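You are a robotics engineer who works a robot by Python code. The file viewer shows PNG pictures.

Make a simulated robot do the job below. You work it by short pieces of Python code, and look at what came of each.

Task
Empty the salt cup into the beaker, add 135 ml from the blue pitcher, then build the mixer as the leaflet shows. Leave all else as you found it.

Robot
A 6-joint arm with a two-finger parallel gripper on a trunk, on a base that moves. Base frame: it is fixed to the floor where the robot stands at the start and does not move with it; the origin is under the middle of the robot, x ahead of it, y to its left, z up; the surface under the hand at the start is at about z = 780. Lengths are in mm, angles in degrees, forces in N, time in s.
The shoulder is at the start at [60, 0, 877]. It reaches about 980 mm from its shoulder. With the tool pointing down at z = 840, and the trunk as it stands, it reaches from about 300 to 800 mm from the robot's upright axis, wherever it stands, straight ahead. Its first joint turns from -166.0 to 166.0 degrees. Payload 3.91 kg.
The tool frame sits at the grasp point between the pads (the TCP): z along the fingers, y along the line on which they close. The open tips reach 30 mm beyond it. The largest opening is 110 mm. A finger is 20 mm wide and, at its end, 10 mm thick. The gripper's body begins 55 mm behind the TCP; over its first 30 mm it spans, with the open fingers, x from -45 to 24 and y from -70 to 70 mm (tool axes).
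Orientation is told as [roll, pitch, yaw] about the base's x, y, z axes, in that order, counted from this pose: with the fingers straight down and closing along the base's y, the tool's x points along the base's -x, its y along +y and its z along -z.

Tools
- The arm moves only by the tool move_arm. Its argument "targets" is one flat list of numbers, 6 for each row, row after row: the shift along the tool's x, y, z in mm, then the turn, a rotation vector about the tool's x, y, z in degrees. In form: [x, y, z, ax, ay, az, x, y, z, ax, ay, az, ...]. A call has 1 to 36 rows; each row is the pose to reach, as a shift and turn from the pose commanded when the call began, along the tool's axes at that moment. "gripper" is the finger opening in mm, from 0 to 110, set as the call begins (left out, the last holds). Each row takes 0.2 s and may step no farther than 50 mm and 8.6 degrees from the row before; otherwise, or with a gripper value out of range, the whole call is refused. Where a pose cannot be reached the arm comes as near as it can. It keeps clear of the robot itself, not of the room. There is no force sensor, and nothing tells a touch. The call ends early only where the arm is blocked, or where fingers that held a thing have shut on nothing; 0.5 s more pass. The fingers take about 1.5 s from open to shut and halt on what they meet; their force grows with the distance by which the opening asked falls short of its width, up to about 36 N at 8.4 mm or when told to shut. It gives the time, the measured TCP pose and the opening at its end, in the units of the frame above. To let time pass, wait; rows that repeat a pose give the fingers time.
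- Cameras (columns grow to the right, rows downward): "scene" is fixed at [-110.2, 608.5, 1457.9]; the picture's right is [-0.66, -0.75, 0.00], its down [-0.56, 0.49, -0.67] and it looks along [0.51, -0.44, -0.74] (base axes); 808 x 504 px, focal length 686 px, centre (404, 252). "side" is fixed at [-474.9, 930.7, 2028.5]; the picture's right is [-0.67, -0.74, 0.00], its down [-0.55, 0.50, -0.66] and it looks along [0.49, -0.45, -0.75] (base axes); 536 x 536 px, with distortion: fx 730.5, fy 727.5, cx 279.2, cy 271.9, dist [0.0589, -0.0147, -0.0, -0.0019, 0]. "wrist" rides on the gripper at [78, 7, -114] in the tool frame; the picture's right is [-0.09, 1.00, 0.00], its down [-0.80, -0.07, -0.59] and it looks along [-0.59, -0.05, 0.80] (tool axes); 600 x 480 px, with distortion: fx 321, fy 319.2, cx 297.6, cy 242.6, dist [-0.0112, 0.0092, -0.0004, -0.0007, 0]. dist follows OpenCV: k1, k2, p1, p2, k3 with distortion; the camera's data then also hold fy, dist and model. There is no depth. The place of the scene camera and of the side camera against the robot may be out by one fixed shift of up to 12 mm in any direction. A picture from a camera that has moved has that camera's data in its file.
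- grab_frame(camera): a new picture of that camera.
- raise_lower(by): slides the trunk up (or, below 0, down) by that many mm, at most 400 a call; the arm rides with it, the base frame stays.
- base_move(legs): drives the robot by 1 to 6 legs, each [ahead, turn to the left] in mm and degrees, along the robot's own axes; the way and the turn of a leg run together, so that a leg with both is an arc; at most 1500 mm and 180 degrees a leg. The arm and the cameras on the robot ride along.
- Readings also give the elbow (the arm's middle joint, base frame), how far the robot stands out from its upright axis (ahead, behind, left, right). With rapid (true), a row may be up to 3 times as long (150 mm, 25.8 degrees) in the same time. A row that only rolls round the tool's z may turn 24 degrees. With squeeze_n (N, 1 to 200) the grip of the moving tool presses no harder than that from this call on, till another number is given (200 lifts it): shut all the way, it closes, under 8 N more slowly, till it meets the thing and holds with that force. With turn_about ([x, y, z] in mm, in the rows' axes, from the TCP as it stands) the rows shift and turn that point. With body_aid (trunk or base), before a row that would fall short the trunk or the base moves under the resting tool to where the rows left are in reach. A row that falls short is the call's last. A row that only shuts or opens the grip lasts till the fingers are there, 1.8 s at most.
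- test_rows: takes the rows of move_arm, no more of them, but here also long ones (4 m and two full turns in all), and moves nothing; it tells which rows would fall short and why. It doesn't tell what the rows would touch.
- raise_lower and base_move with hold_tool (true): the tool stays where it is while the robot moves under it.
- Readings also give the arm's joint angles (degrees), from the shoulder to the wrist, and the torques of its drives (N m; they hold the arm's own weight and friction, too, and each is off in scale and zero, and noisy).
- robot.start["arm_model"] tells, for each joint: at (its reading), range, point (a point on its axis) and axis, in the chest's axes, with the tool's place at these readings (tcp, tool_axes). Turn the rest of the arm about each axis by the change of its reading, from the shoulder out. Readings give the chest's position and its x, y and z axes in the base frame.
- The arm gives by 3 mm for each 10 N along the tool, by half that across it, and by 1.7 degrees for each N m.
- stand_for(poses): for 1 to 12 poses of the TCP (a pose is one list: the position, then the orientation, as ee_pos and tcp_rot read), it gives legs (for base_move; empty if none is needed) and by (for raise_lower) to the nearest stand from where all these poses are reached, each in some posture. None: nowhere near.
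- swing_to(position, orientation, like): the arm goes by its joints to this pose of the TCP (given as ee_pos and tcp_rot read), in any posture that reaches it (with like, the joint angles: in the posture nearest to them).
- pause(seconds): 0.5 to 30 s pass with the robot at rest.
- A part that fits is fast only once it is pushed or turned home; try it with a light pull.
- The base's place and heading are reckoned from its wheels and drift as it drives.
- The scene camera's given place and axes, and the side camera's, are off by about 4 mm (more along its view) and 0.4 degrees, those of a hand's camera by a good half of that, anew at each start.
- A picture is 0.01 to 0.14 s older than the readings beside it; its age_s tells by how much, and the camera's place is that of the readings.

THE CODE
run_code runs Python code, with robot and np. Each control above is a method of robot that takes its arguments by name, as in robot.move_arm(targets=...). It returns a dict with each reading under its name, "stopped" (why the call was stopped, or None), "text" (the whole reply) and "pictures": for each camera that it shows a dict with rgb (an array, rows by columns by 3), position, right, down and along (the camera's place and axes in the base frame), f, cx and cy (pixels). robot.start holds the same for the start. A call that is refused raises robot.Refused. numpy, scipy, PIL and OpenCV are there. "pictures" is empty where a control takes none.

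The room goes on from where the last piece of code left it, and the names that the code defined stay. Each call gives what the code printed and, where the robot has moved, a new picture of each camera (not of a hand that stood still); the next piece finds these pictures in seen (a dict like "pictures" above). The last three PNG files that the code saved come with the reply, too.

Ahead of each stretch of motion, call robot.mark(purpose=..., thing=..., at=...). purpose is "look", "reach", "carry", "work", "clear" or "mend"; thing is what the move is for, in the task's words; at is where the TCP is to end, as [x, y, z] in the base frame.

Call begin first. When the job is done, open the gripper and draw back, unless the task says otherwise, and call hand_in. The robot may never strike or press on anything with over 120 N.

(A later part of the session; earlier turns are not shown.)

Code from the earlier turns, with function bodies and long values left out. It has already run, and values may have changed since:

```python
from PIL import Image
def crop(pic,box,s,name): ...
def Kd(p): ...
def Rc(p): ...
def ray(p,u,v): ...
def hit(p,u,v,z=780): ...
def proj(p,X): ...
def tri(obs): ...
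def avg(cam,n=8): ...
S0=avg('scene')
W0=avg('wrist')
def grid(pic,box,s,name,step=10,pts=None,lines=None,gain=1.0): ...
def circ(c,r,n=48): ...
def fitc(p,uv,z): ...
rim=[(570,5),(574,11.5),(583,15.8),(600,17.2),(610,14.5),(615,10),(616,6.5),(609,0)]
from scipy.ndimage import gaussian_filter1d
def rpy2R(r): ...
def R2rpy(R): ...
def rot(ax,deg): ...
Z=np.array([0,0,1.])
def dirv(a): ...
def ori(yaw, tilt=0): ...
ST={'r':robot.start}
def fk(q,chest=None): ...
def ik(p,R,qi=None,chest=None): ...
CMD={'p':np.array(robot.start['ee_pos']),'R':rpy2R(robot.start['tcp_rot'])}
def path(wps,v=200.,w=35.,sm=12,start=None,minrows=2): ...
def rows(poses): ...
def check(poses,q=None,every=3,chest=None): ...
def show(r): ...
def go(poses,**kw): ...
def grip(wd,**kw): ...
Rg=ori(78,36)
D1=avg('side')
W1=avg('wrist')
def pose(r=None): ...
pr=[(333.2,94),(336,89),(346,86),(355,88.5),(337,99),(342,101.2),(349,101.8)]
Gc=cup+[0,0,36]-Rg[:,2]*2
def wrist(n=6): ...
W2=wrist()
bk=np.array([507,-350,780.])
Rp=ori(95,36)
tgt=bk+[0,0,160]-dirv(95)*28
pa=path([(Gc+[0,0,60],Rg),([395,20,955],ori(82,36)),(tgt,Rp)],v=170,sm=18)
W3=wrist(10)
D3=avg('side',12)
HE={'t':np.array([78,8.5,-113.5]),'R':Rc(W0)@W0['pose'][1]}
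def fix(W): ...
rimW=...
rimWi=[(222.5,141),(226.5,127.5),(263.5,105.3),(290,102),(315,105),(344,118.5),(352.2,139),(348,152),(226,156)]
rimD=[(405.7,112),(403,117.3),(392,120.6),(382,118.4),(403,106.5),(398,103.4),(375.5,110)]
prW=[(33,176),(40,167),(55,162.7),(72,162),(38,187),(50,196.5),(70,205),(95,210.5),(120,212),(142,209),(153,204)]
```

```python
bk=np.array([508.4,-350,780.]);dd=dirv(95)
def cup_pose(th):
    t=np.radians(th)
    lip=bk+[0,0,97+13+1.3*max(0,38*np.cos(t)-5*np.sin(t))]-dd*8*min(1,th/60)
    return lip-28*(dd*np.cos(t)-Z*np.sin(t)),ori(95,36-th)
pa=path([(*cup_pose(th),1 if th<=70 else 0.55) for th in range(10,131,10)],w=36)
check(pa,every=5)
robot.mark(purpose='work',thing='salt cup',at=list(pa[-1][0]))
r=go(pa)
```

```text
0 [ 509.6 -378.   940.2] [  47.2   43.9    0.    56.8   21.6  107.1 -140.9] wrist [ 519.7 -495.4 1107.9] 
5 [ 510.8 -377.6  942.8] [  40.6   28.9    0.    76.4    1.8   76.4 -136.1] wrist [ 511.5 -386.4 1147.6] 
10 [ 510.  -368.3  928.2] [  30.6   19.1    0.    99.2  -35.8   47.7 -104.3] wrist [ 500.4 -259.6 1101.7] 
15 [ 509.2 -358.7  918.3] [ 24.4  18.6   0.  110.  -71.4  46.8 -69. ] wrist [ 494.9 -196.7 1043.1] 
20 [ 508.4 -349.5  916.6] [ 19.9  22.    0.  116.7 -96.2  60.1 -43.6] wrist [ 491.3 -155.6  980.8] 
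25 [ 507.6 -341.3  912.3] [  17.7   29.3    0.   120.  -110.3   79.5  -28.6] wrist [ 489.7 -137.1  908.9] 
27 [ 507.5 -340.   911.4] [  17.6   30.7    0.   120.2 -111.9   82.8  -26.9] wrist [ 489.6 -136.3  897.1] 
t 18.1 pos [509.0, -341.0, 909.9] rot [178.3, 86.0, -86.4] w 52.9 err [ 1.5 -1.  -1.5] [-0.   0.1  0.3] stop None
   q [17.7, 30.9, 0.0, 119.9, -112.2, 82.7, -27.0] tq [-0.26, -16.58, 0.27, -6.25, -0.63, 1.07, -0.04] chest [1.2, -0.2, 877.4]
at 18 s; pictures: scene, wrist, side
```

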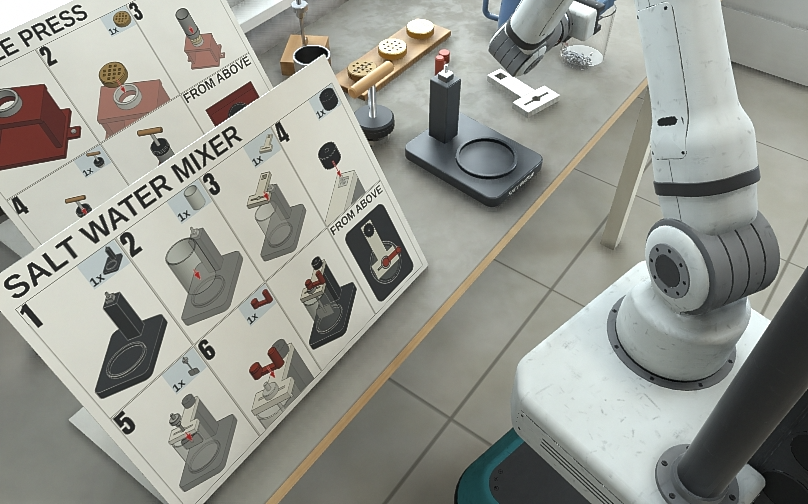

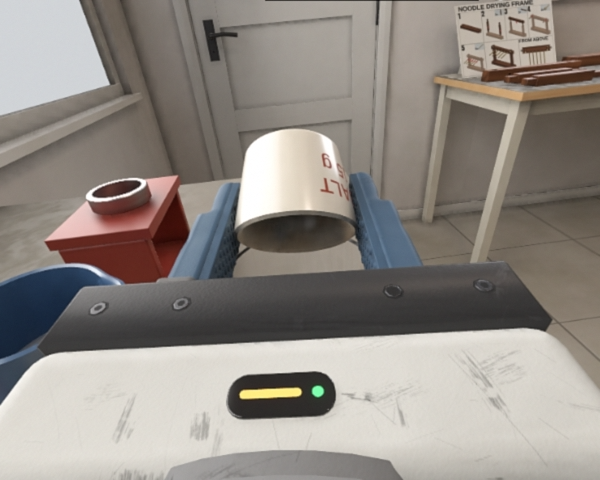

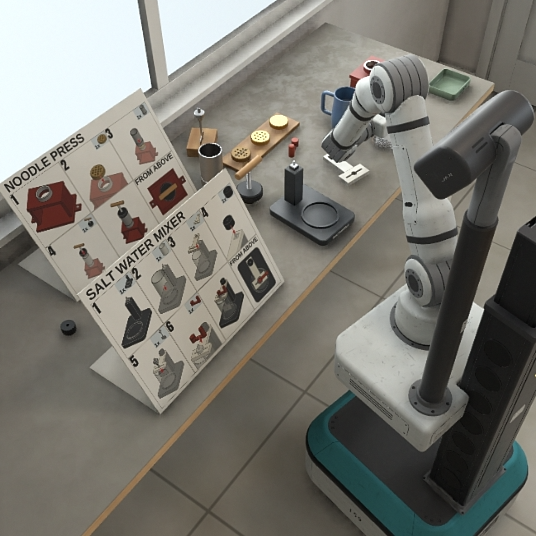

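```python
W4=wrist()
robot.mark(purpose='carry',thing='salt cup',at=list(Gc))
pa=path([(cup_pose(100)[0]+[0,0,8],ori(95,-64)),([500,-325,960],ori(93,-25)),([440,-150,960],ori(87,8))],w=40,v=200,sm=14)
check(pa,every=5)
r=go(pa)
S5=avg('scene');D5=avg('side');W5=wrist()
u,v=proj(S5,CMD['p']).astype(int);a=grid(S5,(u-50,max(0,v-40),u+70,max(0,v-40)+90),7,None)
u,v=proj(D5,CMD['p']).astype(int);b=grid(D5,(u-40,v-35,u+60,v+35),9,None)
Image.fromarray(np.hstack([a,b])).save('a.png')
```

```text
0 [ 507.6 -340.3  911.8] [  17.7   30.4    0.   120.2 -111.5   82.   -27.3] wrist [ 489.6 -136.5  900. ] 
5 [ 507.6 -349.4  929.5] [ 21.8  18.1   0.  112.7 -80.6  51.5 -59.7] wrist [ 492.7 -172.9 1032.8] 
10 [ 494.  -307.6  959.2] [  28.1   13.6    0.    99.3  -22.9   57.3 -109.7] wrist [ 490.  -229.3 1148.6] 
15 [ 441.1 -153.3  960. ] [  25.4    3.7    0.   109.4    7.3   69.8 -115.2] wrist [ 439.6 -179.6 1163.3] 
16 [ 440. -150.  960.] [  25.3    3.5    0.   109.7    7.9   70.  -115.2] wrist [ 438.4 -178.5 1163. ] 
t 22.0 pos [438.5, -150.2, 958.3] rot [0.0, -8.1, 87.1] w 52.9 err [-1.5 -0.2 -1.7] [ 0.1 -0.   0.1] stop None
   q [25.3, 3.7, 0.0, 109.7, 8.0, 69.8, -115.4] tq [-0.58, -10.78, 0.35, -8.85, 0.05, -0.02, 0.05] chest [1.1, -0.2, 877.3]
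at 22 s; pictures: scene, wrist, side, a.png
```

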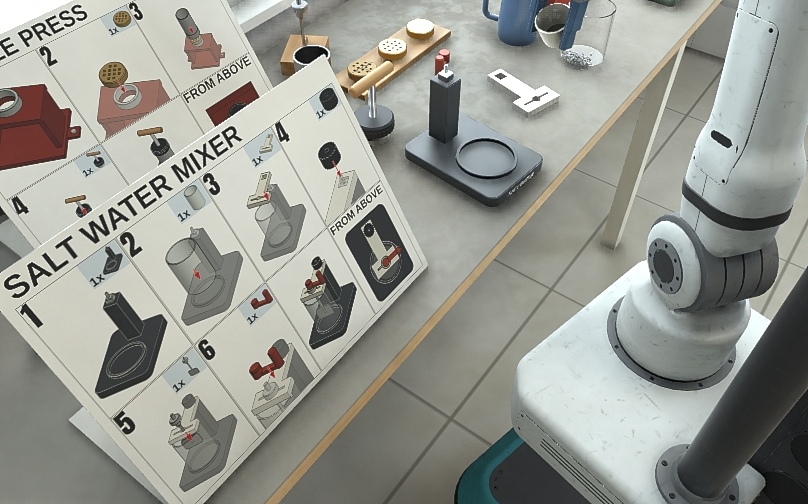

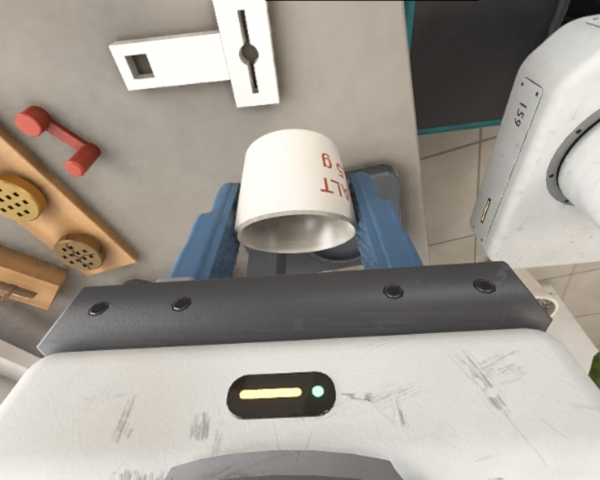

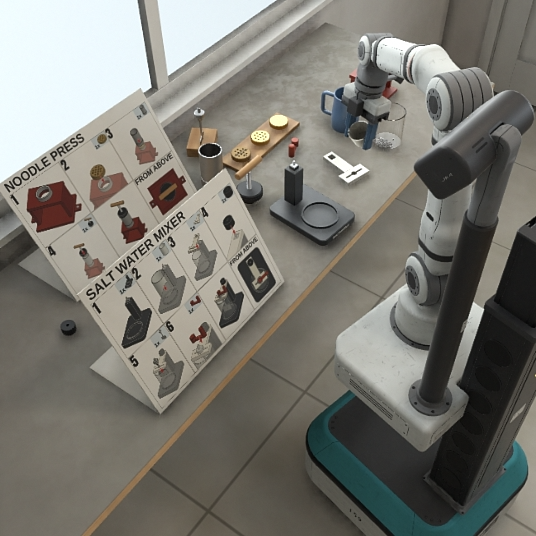

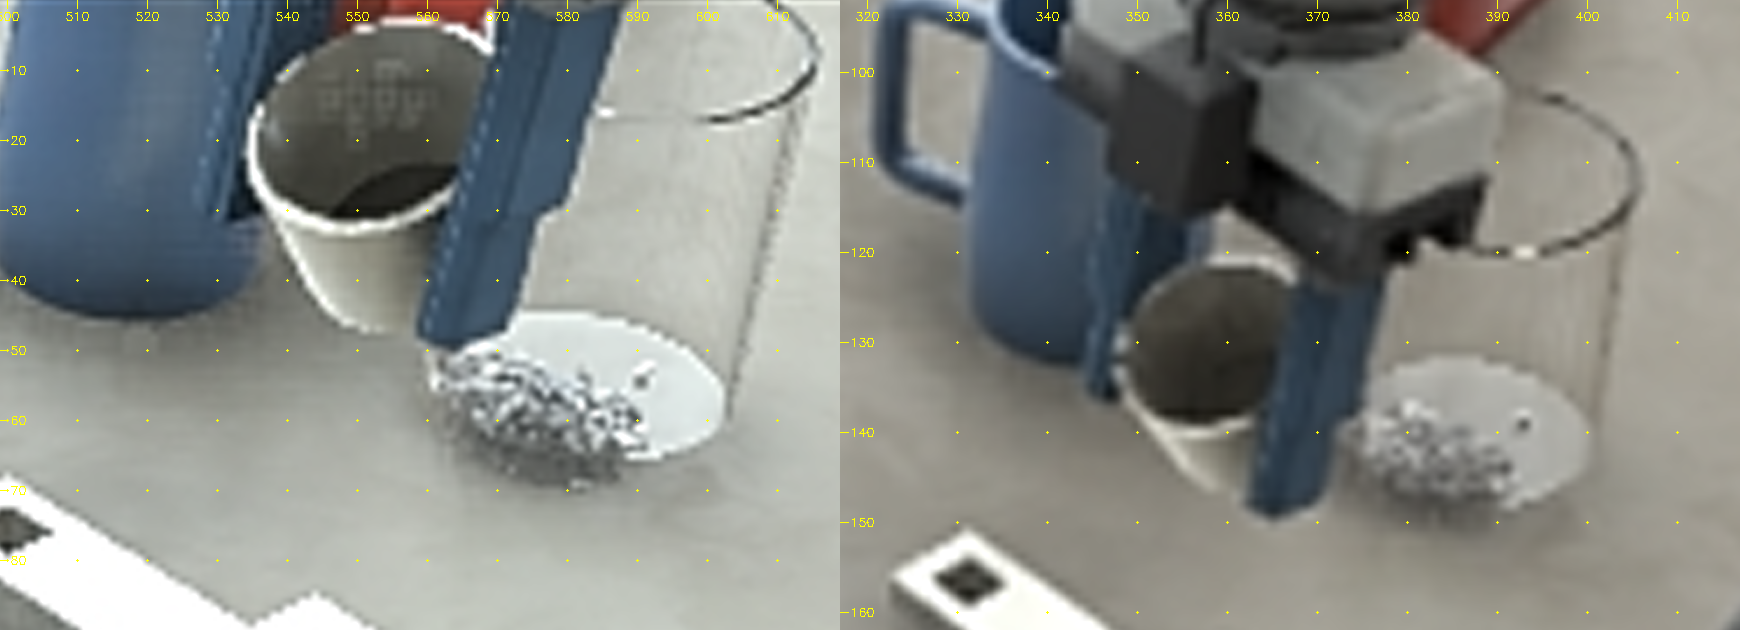

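```python
pa=path([([392,20,945],ori(80,34)),(Gc+[0,0,45],Rg),(Gc+[0,0,0.3],Rg,0.4)],v=190,w=38,sm=15)
r=go(pa)
r=grip(80)
```

```text
t 25.2 pos [378.8, 134.9, 818.6] rot [-0.1, -35.9, 78.1] w 52.9 err [0.4 0.  0.7] [-0.1 -0.1  0. ] stop None
   q [-3.4, 3.3, 0.0, 143.7, 61.1, 40.1, -125.6] tq [-0.55, -8.4, 0.57, -5.93, 0.36, 0.3, 0.06] chest [1.1, -0.1, 877.4]
t 26.4 pos [378.8, 134.9, 818.5] rot [-0.2, -35.9, 78.1] w 79.6 err [0.4 0.  0.6] [-0.1 -0.1 -0. ] stop None
   q [-3.4, 3.4, 0.0, 143.7, 61.2, 40.1, -125.6] tq [-0.11, -8.24, 0.22, -5.99, 0.34, 0.36, 0.02] chest [1.0, -0.1, 877.4]
at 26 s; pictures: scene, wrist, side
```

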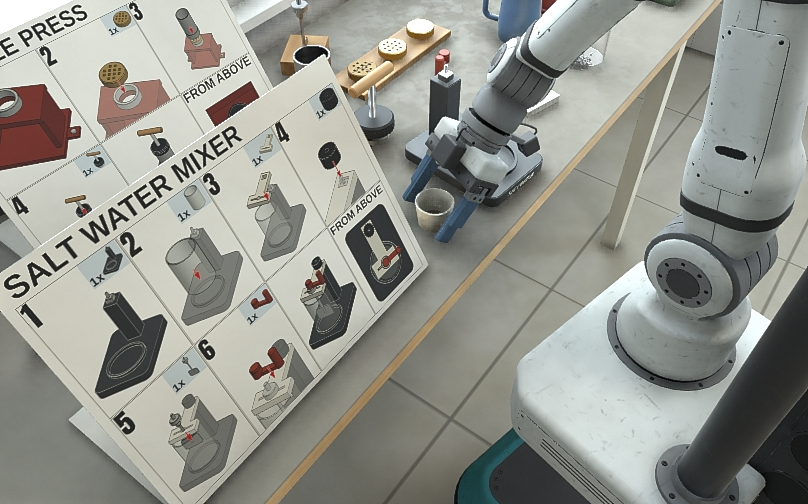

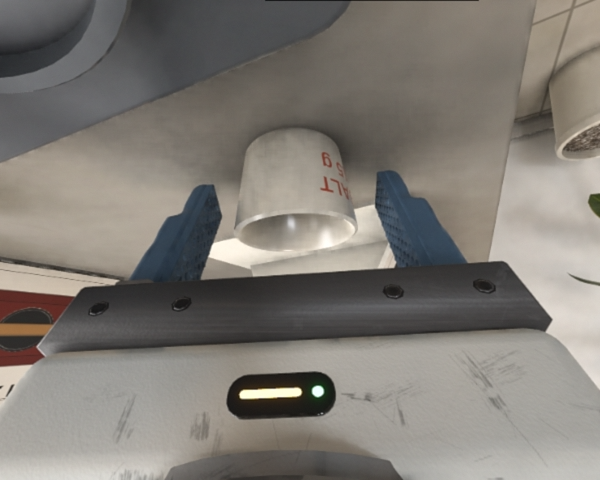

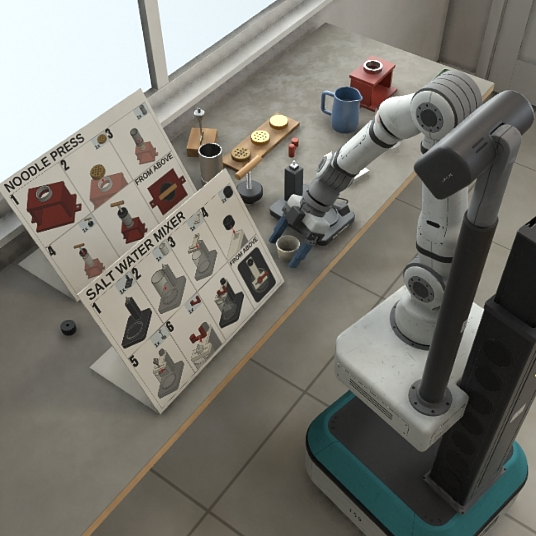

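```python
fix(W4);fix(W5)
print('press corner',tri([(W4,146,240),(D3,374,83.5)]),tri([(W4,45,241),(D3,349,74.5)]))
tgt=np.array([400,75,955.])
robot.mark(purpose='clear',thing='salt cup',at=list(tgt))
r=go(path([(Gc-Rg[:,2]*25+[0,0,35],Rg),(tgt,ori(62,8))],v=180,w=38))
W6=fix(wrist())
```

```text
press corner (array([ 647.8, -440.4,  847. ]), [array([ 5.2, -0.5]), array([-1.4, -0.5])]) (array([ 691.5, -390.3,  876.5]), [array([-2. ,  2.3]), array([ 0.6, -0.4])])
t 28.6 pos [400.3, 74.0, 953.8] rot [0.0, -8.1, 61.8] w 79.6 err [ 0.3 -1.  -1.2] [ 0.1 -0.  -0.2] stop None
   q [-8.5, -8.5, 0.0, 123.2, 7.5, 60.5, -56.7] tq [-0.5, -6.24, 0.38, -7.92, 0.14, -0.21, -0.04] chest [0.9, -0.1, 877.4]
at 29 s; pictures: scene, wrist, side
```

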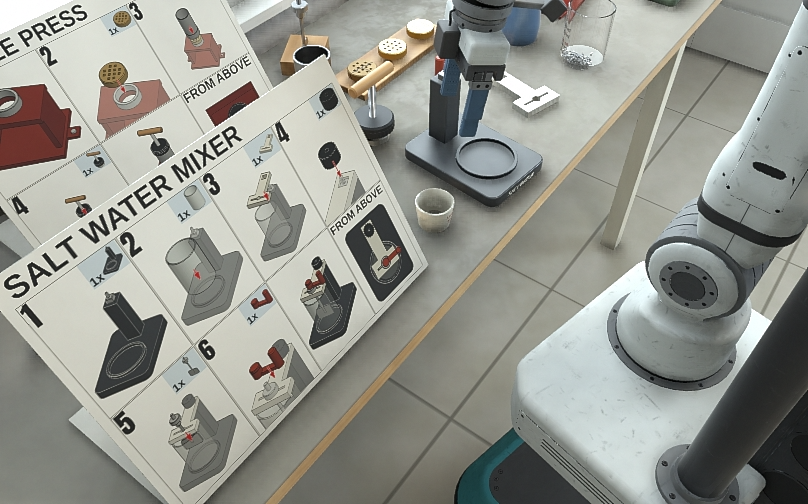

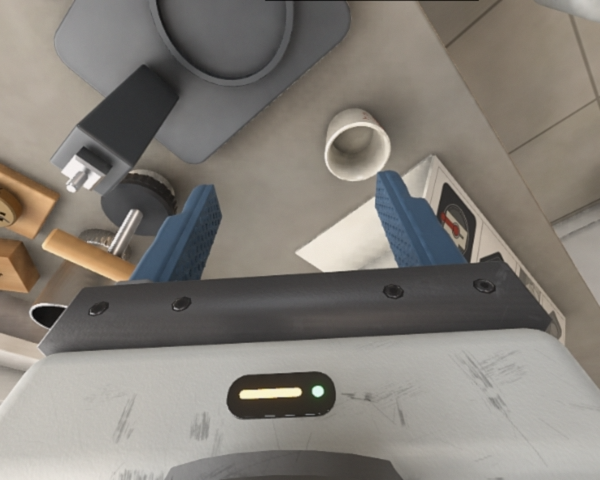

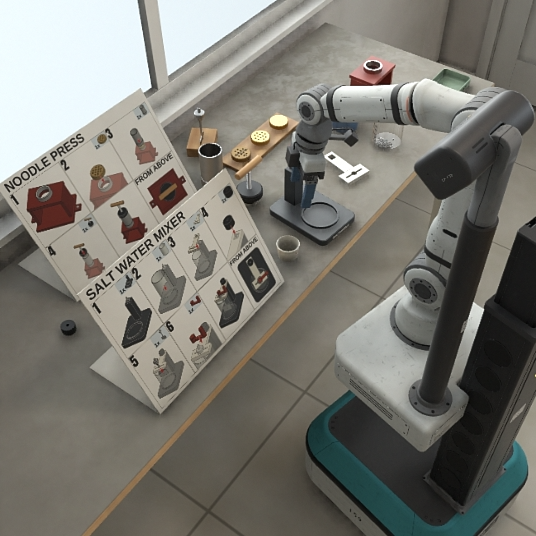

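```python
S6=avg('scene',16)
pc=np.array([632.6,-318,780.]);Rj=ori(14,-10)
pre=pc+[0,0,165]+dirv(14)*6
pa=path([([432,-50,982],ori(48,3)),(pre+[-35,50,20],ori(20,-8)),(pre,Rj,0.7)],v=220,w=38,sm=16)
check(pa,every=5)
robot.mark(purpose='reach',thing='blue pitcher',at=list(pc+[0,0,61]))
r=go(pa,gripper=100)
W7=fix(wrist(10))
grid(W7,(170,0,430,290),4.5,'a.png')
```

```text
0 [400.8  71.9 955.7] [ -8.2  -8.5   0.  123.2   7.2  60.8 -56.7] wrist [ 387.4   47.2 1158.7] 
5 [465.9 -92.6 978.6] [ 13.3   2.4   0.  107.8   1.   69.7 -56.2] wrist [ 464.6  -95.7 1183.5] 
10 [ 596.  -257.7  964.1] [ 23.9  31.7   0.   68.9  -5.2  84.9 -44.4] wrist [ 621.2 -248.6 1167.4] 
14 [ 638.4 -316.5  945. ] [ 26.7  45.9   0.   47.1  -6.5  94.6 -40.8] wrist [ 672.9 -307.8 1146.9] 
t 32.1 pos [639.4, -316.2, 943.7] rot [-0.2, 10.2, 14.1] w 99.8 err [ 1.   0.3 -1.3] [-0.2  0.1  0.1] stop None
   q [26.6, 46.3, 0.0, 46.5, -6.8, 94.8, -40.8] tq [-0.34, -24.02, 0.11, -7.83, -0.2, 0.03, -0.03] chest [1.1, -0.1, 877.4]
at 32 s; pictures: scene, wrist, side, a.png
```

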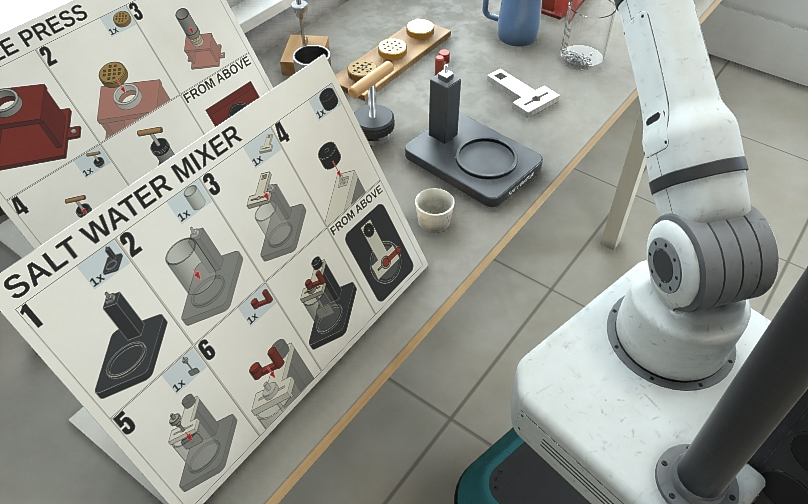

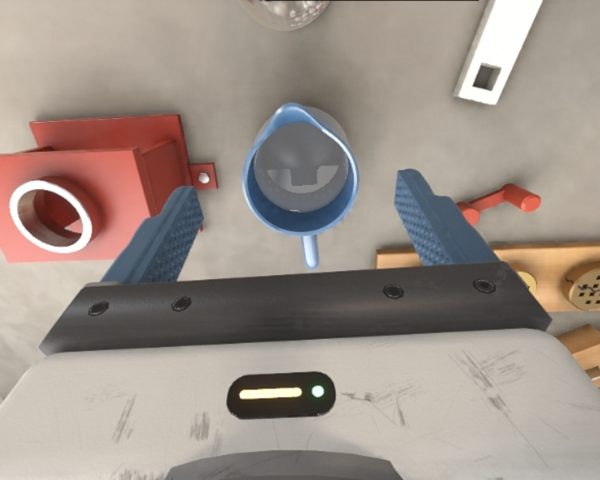

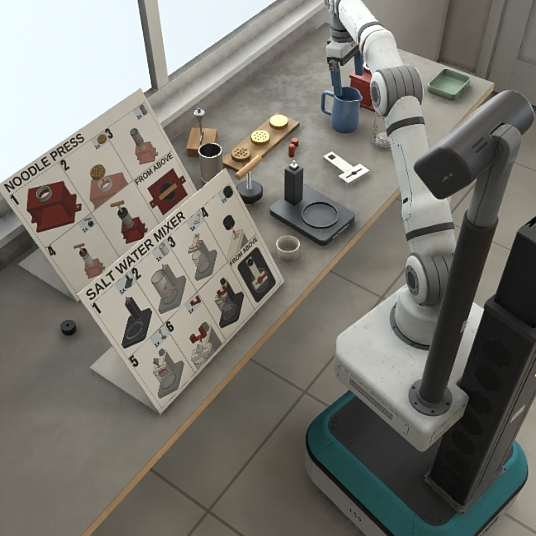

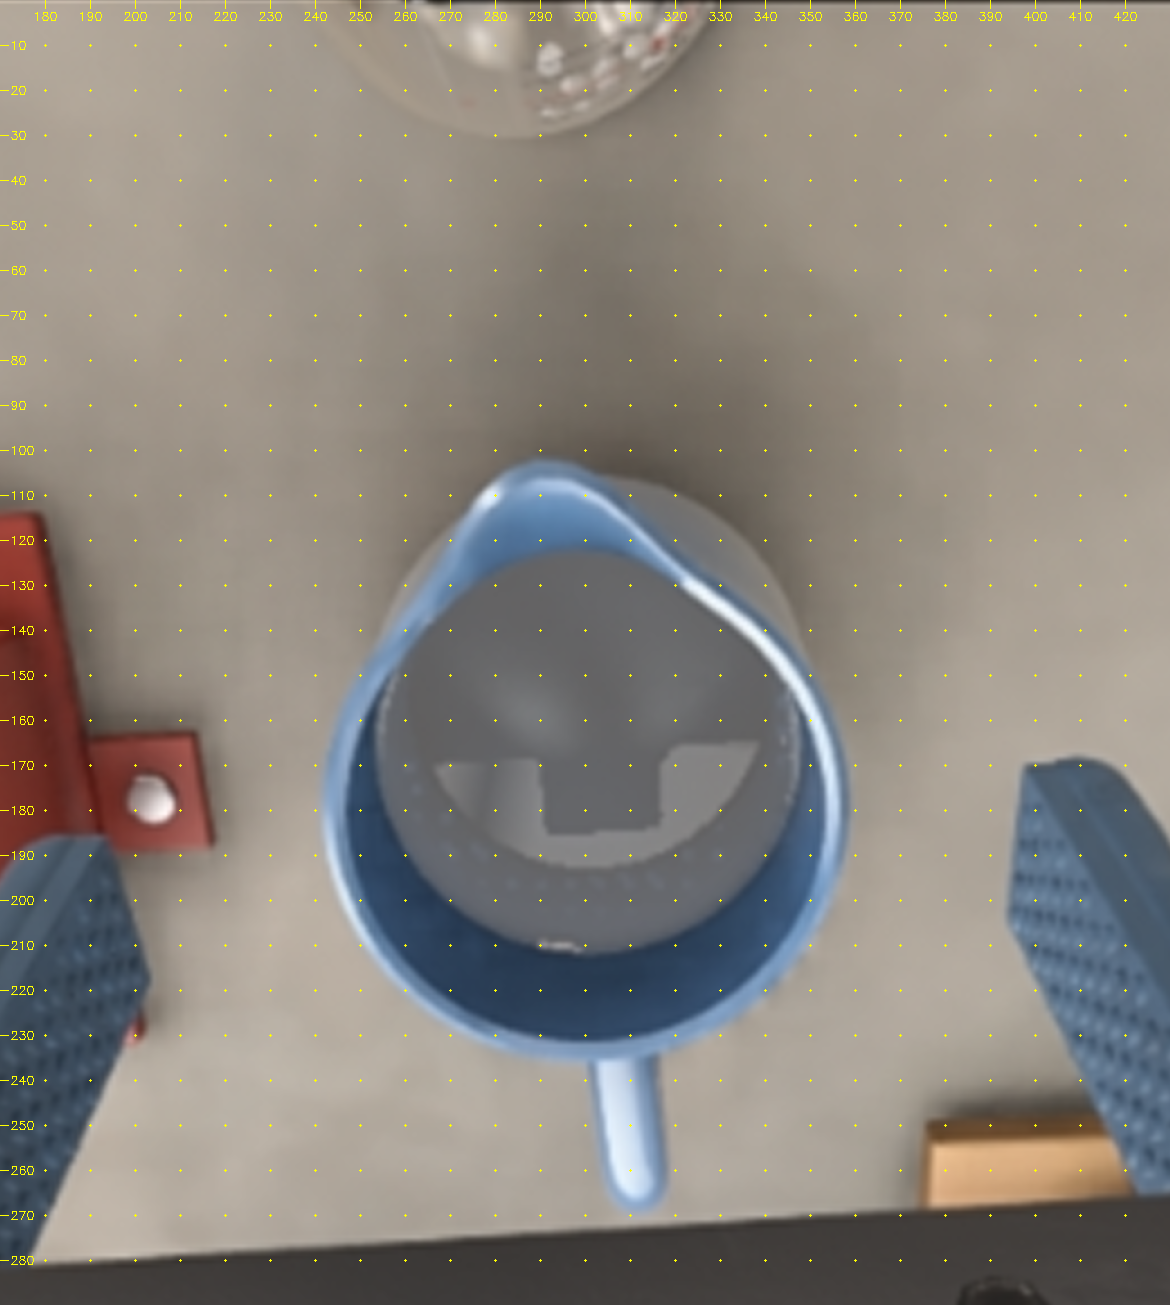

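```python
pr7=[(241.7,177),(244.5,196),(255,214.5),(275,230),(300,235.7),(325,230.5),(345,214.5),(356,194),(358.5,178),(355,159),(246,157)]
pr7i=[(247,178),(252,199),(275,225.8),(300,231.2),(325,225.8),(347,202),(353.3,178)]
for z in(878,880,882,884,886): print(z,fitc(W7,pr7,z),fitc(W7,pr7i,z)[0][2].round(1),fitc(W3,prW[:9],z))
print('spout',tri([(W7,291,102.3),(W3,160.5,184)]))
for z in(874,878,882): print('spout',hit(W7,291,102.3,z),'handle',hit(W7,311.5,269,z))
wl=[(253.5,166),(258,185),(275,205),(301,212),(325,205),(342,188),(348,166),(299,122),(283,124.7),(315,125.5),(270,132)]
for z in(830,835,840,845,850,855): print('water',z,fitc(W7,wl,z))
def profile(pic,uv,c):
    # silhouette rays -> (height, distance) of closest approach to the vertical axis
    o=[]
    for u,v in uv:
        a,d=ray(pic,u,v);t=np.dot(np.array(c[:2])-a[:2],d[:2])/np.dot(d[:2],d[:2]);X=a+t*d
        o.append((X[2],np.linalg.norm(X[:2]-c[:2])))
    return np.array(o)
print(profile(W3,[(58,41),(53,55),(48,70),(45.5,90),(43.5,108),(41,125),(39,145),(37.5,162)],np.array([633,-317.5])).T)
print(profile(W3,[(169,74),(170.7,88),(170.3,105),(168,122),(164,138),(161,155)],np.array([633,-317.5])).T)
```

```text
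878 (array([ 635.9, -314.8,   35.4]), np.float64(0.23)) 32.1 (array([ 637.6, -307.8,   37.3]), np.float64(1.26))
880 (array([ 635.4, -314.9,   35. ]), np.float64(0.23)) 31.7 (array([ 635.2, -311.6,   36.6]), np.float64(1.24))
882 (array([ 634.8, -315. ,   34.7]), np.float64(0.23)) 31.4 (array([ 632.9, -315.4,   35.9]), np.float64(1.21))
884 (array([ 634.3, -315. ,   34.3]), np.float64(0.22)) 31.1 (array([ 630.5, -319.2,   35.2]), np.float64(1.19))
886 (array([ 633.7, -315.1,   33.9]), np.float64(0.22)) 30.7 (array([ 628.1, -323. ,   34.5]), np.float64(1.16))
spout (array([ 590.6, -326.4,  884. ]), [array([ 1. , -1.9]), array([-1.9, -0.1])])
spout [ 592.1 -327.1  874. ] handle [ 697.3 -296.5  874. ]
spout [ 591.9 -327.   878. ] handle [ 694.9 -297.   878. ]
spout [ 591.7 -326.9  882. ] handle [ 692.5 -297.5  882. ]
water 830 (array([ 639.4, -314.5,   34.3]), np.float64(1.16))
water 835 (array([ 638.2, -314.7,   33.6]), np.float64(1.14))
water 840 (array([ 637. , -314.8,   32.9]), np.float64(1.12))
water 845 (array([ 635.8, -314.9,   32.2]), np.float64(1.09))
water 850 (array([ 634.6, -315.1,   31.5]), np.float64(1.07))
water 855 (array([ 633.4, -315.2,   30.8]), np.float64(1.04))
[[780.7 793.7 806.9 822.3 835.6 847.9 861.7 873.1]
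 [ 35.6  36.6  37.4  36.5  35.5  35.   33.9  32.9]]
[[772.6 786.2 802.5 818.5 833.  847.8]
 [ 36.   38.1  38.8  38.2  36.3  35.3]]
at 32 s; pictures: none, as the robot has not moved
```

```python
pc=np.array([634,-315.3,780.]);Rj=ori(16,-10);Gj=pc+dirv(16)*3.5+[0,0,59]
r=go(path([(Gj+[0,0,70],Rj),(Gj,Rj)],v=110))
W8=fix(wrist(10))
r=grip(0,squeeze_n=200)
W9=fix(wrist(10))
grid(W8,(130,60,470,300),4,'a.png')
```

```text
t 33.9 pos [637.4, -314.7, 837.1] rot [-0.2, 10.2, 15.8] w 99.8 err [ 0.  -0.4 -1.9] [-0.2  0.1 -0.2] stop None
   q [26.5, 47.5, 0.0, 60.6, -7.1, 79.3, -40.6] tq [-0.26, -23.94, 0.27, -8.07, -0.2, 0.07, 0.03] chest [1.2, -0.1, 877.4]
t 35.5 pos [637.7, -314.7, 837.0] rot [-0.2, 10.0, 15.8] w 77.8 err [ 0.3 -0.4 -2. ] [-0.2 -0.1 -0.2] stop None
   q [26.5, 47.5, 0.0, 60.6, -6.9, 79.3, -40.6] tq [-0.05, -25.13, 0.76, -9.56, -0.24, 0.07, -0.03] chest [1.3, -0.1, 877.3]
at 36 s; pictures: scene, wrist, side, a.png
```

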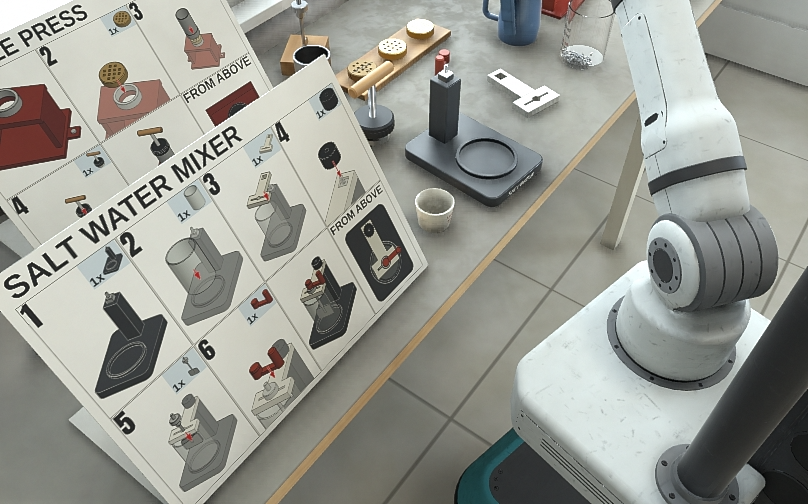

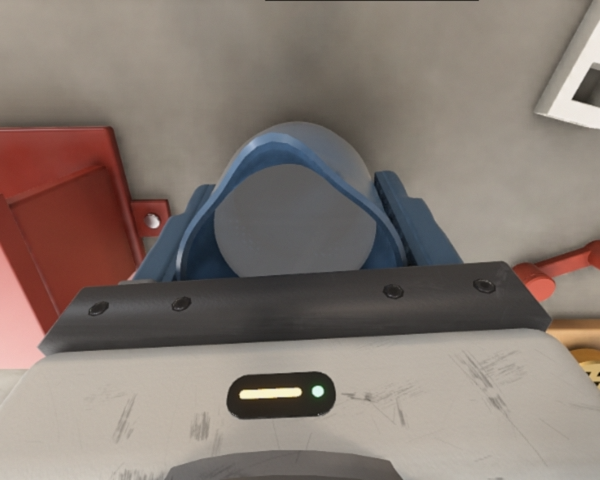

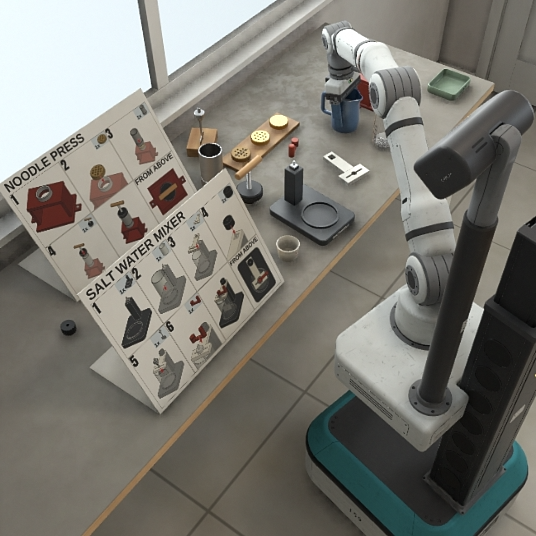

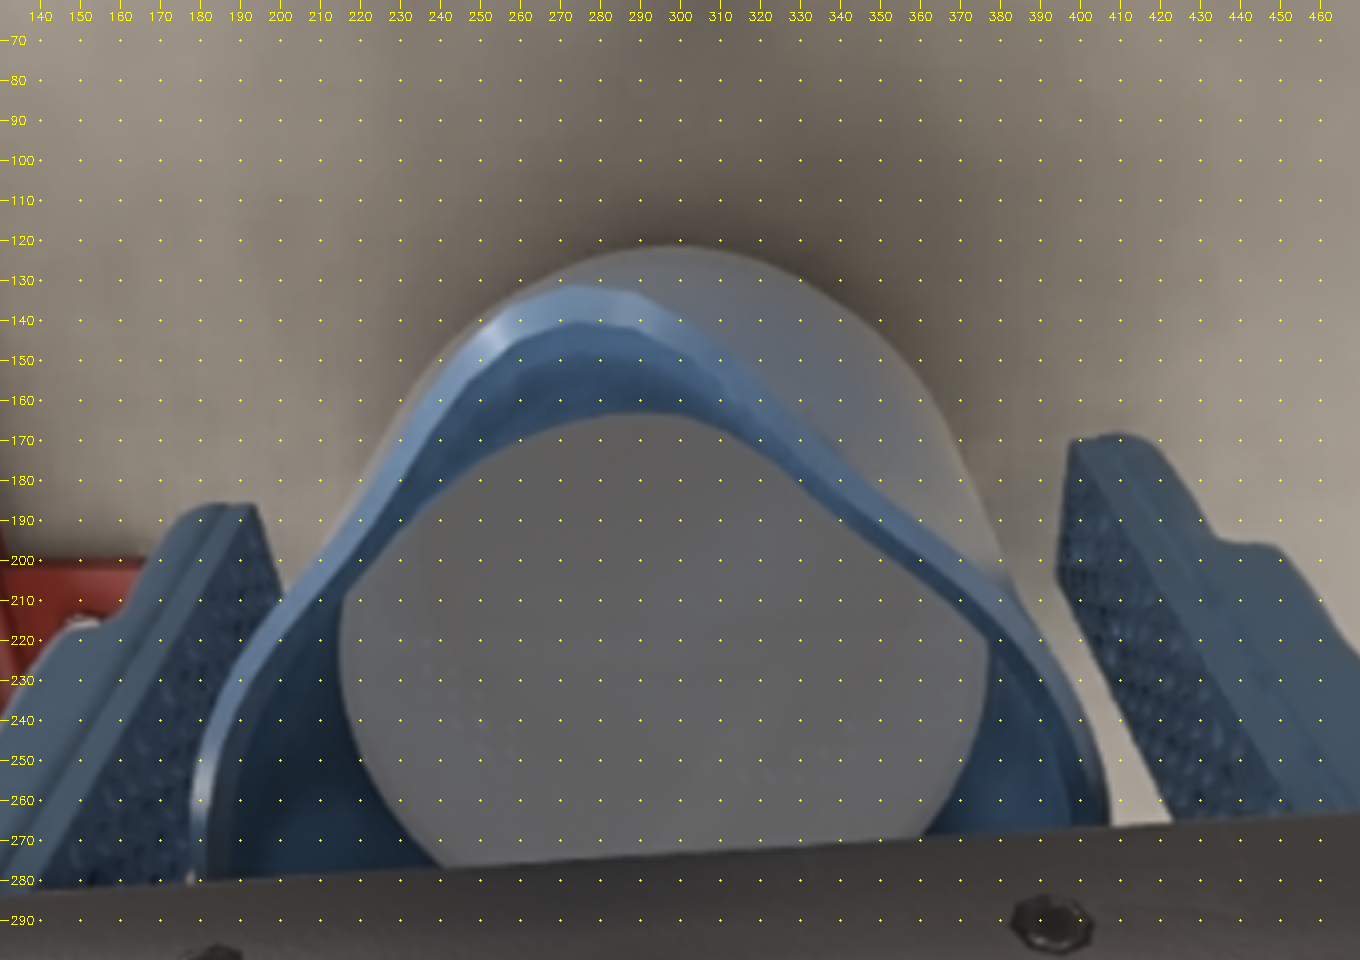

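```python
wl8=[(214.6,221),(217,242),(226,261),(240,276),(377,222),(375,242),(368,258),(361,268),(215.5,210)]
wl7=wl[:7]
for z in(840,845,850,855): print('water',z,fitc(W7,wl7,z),fitc(W8,wl8,z))
pr8=[(177.7,265),(181,239),(189,222),(407.5,263),(404,243),(393,221)]
for z in(880,882,884,886): print('rim',z,fitc(W7,pr7,z),fitc(W8,pr8,z))
print('spout',tri([(W7,291,102.3),(W3,160.5,184),(W8,276,131)]))
def hitcyl(p,u,v,c,rad,far=True):
    o,d=ray(p,u,v);a=d[:2]@d[:2];b=2*d[:2]@(o[:2]-c[:2]);cc=(o[:2]-c[:2])@(o[:2]-c[:2])-rad**2
    D=b*b-4*a*cc;t=(-b+(1 if far else -1)*np.sqrt(max(D,0)))/(2*a);X=o+t*d
    return X,np.degrees(np.arctan2(X[1]-c[1],X[0]-c[0])).round(1)
for ml,(u,v) in zip((50,100,135,200,250),[(241,66.5),(241.5,81),(242,90.8),(242,109.8),(241,124.7)]): print(ml,hitcyl(W3,u,v,bk,39.4))
hz=np.array([3,10,25,40,55,68,82,93,103]);hr=np.array([35.8,37.8,38.8,38,36.3,35.1,34.4,34.1,34.7])
g=np.mgrid[-45:45:1.,-40:40:1.,4.5:103:1.].reshape(3,-1).T+[.5,.5,0]
ang=np.arctan2(g[:,1],g[:,0]);rin=np.interp(g[:,2],hz,hr)-3.2+10*np.clip((g[:,2]-68)/35,0,1)**1.5*np.exp(-(ang/0.4)**2)
VG=g[np.hypot(g[:,0],g[:,1])<rin]
def vrem(th,head=0):
    t=np.radians(th);return ((VG[:,2]-103)*np.cos(t)-(VG[:,0]-41.5)*np.sin(t)<head).sum()/1000
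print([(h,(VG[:,2]<h).sum()/1000) for h in(25,30,35,60,65,70,75)])
print([(th,vrem(th),vrem(th,2)) for th in range(30,86,5)])
```

```text
water 840 (array([ 635.6, -314.9,   33.7]), np.float64(0.32)) (array([ 635.4, -314.2,   33.9]), np.float64(0.18))
water 845 (array([ 634.4, -315. ,   33. ]), np.float64(0.31)) (array([ 633.1, -314.5,   32.5]), np.float64(0.18))
water 850 (array([ 633.3, -315.2,   32.2]), np.float64(0.3)) (array([ 630.9, -314.8,   31.2]), np.float64(0.17))
water 855 (array([ 632.1, -315.3,   31.5]), np.float64(0.3)) (array([ 628.6, -315.1,   29.8]), np.float64(0.16))
rim 880 (array([ 635.4, -314.9,   35. ]), np.float64(0.23)) (array([ 634.4, -314.5,   34.8]), np.float64(0.11))
rim 882 (array([ 634.8, -315. ,   34.7]), np.float64(0.23)) (array([ 633.1, -314.6,   34. ]), np.float64(0.1))
rim 884 (array([ 634.3, -315. ,   34.3]), np.float64(0.22)) (array([ 631.8, -314.8,   33.1]), np.float64(0.1))
rim 886 (array([ 633.7, -315.1,   33.9]), np.float64(0.22)) (array([ 630.5, -315. ,   32.3]), np.float64(0.1))
spout (array([ 590.8, -326.2,  883.9]), [array([ 1.3, -1.4]), array([-2.1, -0.1]), array([-0.3, -1.9])])
50 (array([ 539. , -325.2,  790. ]), np.float64(39.0))
100 (array([ 538.7, -324.8,  802.9]), np.float64(39.7))
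135 (array([ 538.4, -324.5,  811.3]), np.float64(40.4))
200 (array([ 538.4, -324.5,  827.7]), np.float64(40.3))
250 (array([ 539. , -325.2,  840.6]), np.float64(39.0))
[(25, np.float64(79.524)), (30, np.float64(99.224)), (35, np.float64(118.668)), (60, np.float64(209.188)), (65, np.float64(225.624)), (70, np.float64(241.7)), (75, np.float64(257.526))]
[(30, np.float64(271.544), np.float64(279.244)), (35, np.float64(254.69), np.float64(263.198)), (40, np.float64(235.038), np.float64(244.204)), (45, np.float64(211.07), np.float64(221.878)), (50, np.float64(181.616), np.float64(193.004)), (55, np.float64(146.188), np.float64(158.588)), (60, np.float64(110.094), np.float64(121.796)), (65, np.float64(77.246), np.float64(87.734)), (70, np.float64(48.888), np.float64(57.526)), (75, np.float64(25.8), np.float64(32.438)), (80, np.float64(9.008), np.float64(13.316)), (85, np.float64(0.244), np.float64(1.7))]
at 36 s; pictures: none, as the robot has not moved
```

```python
dj=dirv(196);lip0=np.array([591.3,-326.8,882.])
pj,Rm=pose();lipT=Rj.T@(lip0-pj)
bk=np.array([508.4,-352,780.])
def jug_pose(th,back,zl):
    R=ori(16,-10+th);lip=np.r_[bk[:2],zl]-dj*back
    return lip-R@lipT,R
def jug_clear(p,R):
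    # least distance from pitcher wall to beaker rim
    C=circ([bk[0],bk[1],879],39.4,90);L=(C-p)@R@Rj.T+pj-pc
    a=np.arctan2(L@np.cross(Z,dj),L@dj);ro=np.interp(L[:,2],hz,hr)+10*np.clip((L[:,2]-68)/35,0,1)*np.exp(-(a/0.45)**2)
    return np.hypot(np.maximum(np.hypot(L[:,0],L[:,1])-ro,0),np.maximum(L[:,2]-103,0)).min().round(1)
for th,b,z in[(10,62,903),(25,36,905),(36,23,902),(44,17,897),(50,16,894),(60,15,892),(68,14,891)]: print(th,jug_clear(*jug_pose(th,b,z)))
pa=path([(Gj+[0,0,14],Rj,0.6),jug_pose(10,62,903),jug_pose(25,36,905),jug_pose(36,23,903)],v=70,w=18,sm=16)
print([jug_clear(*x) for x in pa]);q=check(pa,every=6);check([jug_pose(55,15,892),jug_pose(70,14,891)],q)
robot.mark(purpose='carry',thing='blue pitcher',at=list(pa[-1][0]))
r=go(pa)
W10=fix(wrist(10))
```

```text
10 32.2
25 14.9
36 8.0
44 4.2
50 4.1
60 6.7
68 9.3
[np.float64(48.8), np.float64(50.0), np.float64(50.2), np.float64(46.4), np.float64(39.7), np.float64(33.1), np.float64(27.8), np.float64(23.2), np.float64(19.3), np.float64(15.9), np.float64(13.2), np.float64(11.1), np.float64(9.6), np.float64(8.9), np.float64(8.8)]
0 [ 637.4 -314.3  839.7] [ 26.5  47.1   0.   61.2  -6.9  79.2 -40.8] wrist [ 671.6 -304.4 1041.5] 
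6 [ 617.4 -321.9  870.7] [ 30.8  37.8   0.   72.8   2.5  67.2 -47.7] wrist [ 606.4 -325.  1075.4] 
12 [ 595.2 -328.3  893. ] [ 37.8  28.7   0.   87.6  24.9  51.6 -67.3] wrist [ 514.7 -351.3 1080.1] 
14 [ 593.5 -328.8  894.8] [ 38.4  28.1   0.   88.7  27.4  50.7 -69.7] wrist [ 507.1 -353.5 1079. ] 
0 [ 585.  -331.2  905.5] [ 44.   25.3   0.   98.2  57.2  46.7 -97.5] wrist [ 445.6 -371.1 1050.4] 
1 [ 578.6 -333.1  920.7] [  47.8   24.9    0.   103.6   78.9   52.3 -117.6] wrist [ 407.9 -381.9 1023.2] 
t 38.8 pos [594.3, -328.7, 894.0] rot [0.0, -25.9, 16.1] w 77.8 err [ 0.8  0.1 -0.8] [-0.   0.1  0.1] stop None
   q [38.2, 28.2, 0.0, 88.4, 27.1, 50.7, -69.2] tq [-0.07, -21.98, 0.48, -10.2, 0.76, -0.47, -0.05] chest [1.5, -0.3, 877.3]
at 39 s; pictures: scene, wrist, side
```

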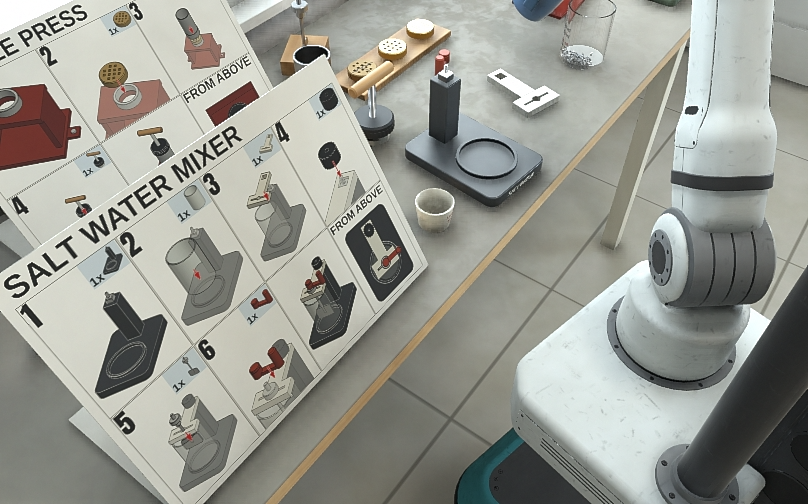

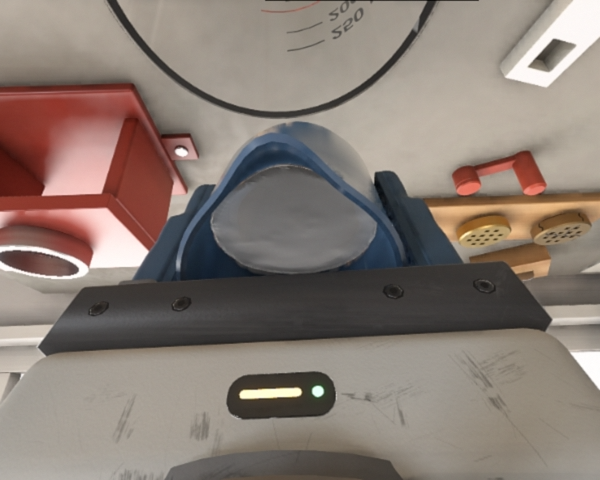

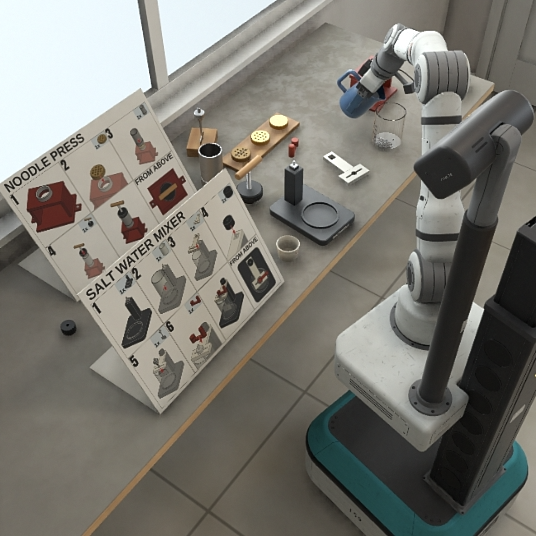

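```python
from scipy.ndimage import map_coordinates
def gray(p): return p['rgb'].astype(float).mean(2)
def edge_pts(pic,curve,half=6,sign=0,thr=3,ch=None):
    """snap an image polyline to the strongest edge along its normals"""
    G=gray(pic) if ch is None else ch;c=np.array(curve,float);T=np.gradient(c,axis=0);T/=np.linalg.norm(T,axis=1)[:,None];N=np.c_[T[:,1],-T[:,0]]
    s=np.arange(-half,half+.01,.1);out=[]
    for x,n in zip(c,N):
        if not(2<x[0]<G.shape[1]-2 and 3<x[1]<G.shape[0]-2): continue
        pr=map_coordinates(G,[x[1]+s*n[1],x[0]+s*n[0]],order=3,mode='nearest');d=gaussian_filter1d(pr,5,order=1)*10
        d=np.abs(d) if sign==0 else d*sign;i=d.argmax()
        if d[i]>thr and 0<i<len(s)-1: out.append(x+s[i]*n)
    return np.array(out)
S10=avg('scene',20);D10=avg('side',20)
grid(W10,(90,0,450,290),4,'a.png',lines=[circ([508.4,-352,878],39)])
a=grid(W9,(230,110,350,190),7,None);b=grid(W10,(230,110,350,190),7,None)
Image.fromarray(np.hstack([a,b])).save('b.png')
```

```text
at 39 s; pictures: a.png, b.png
```

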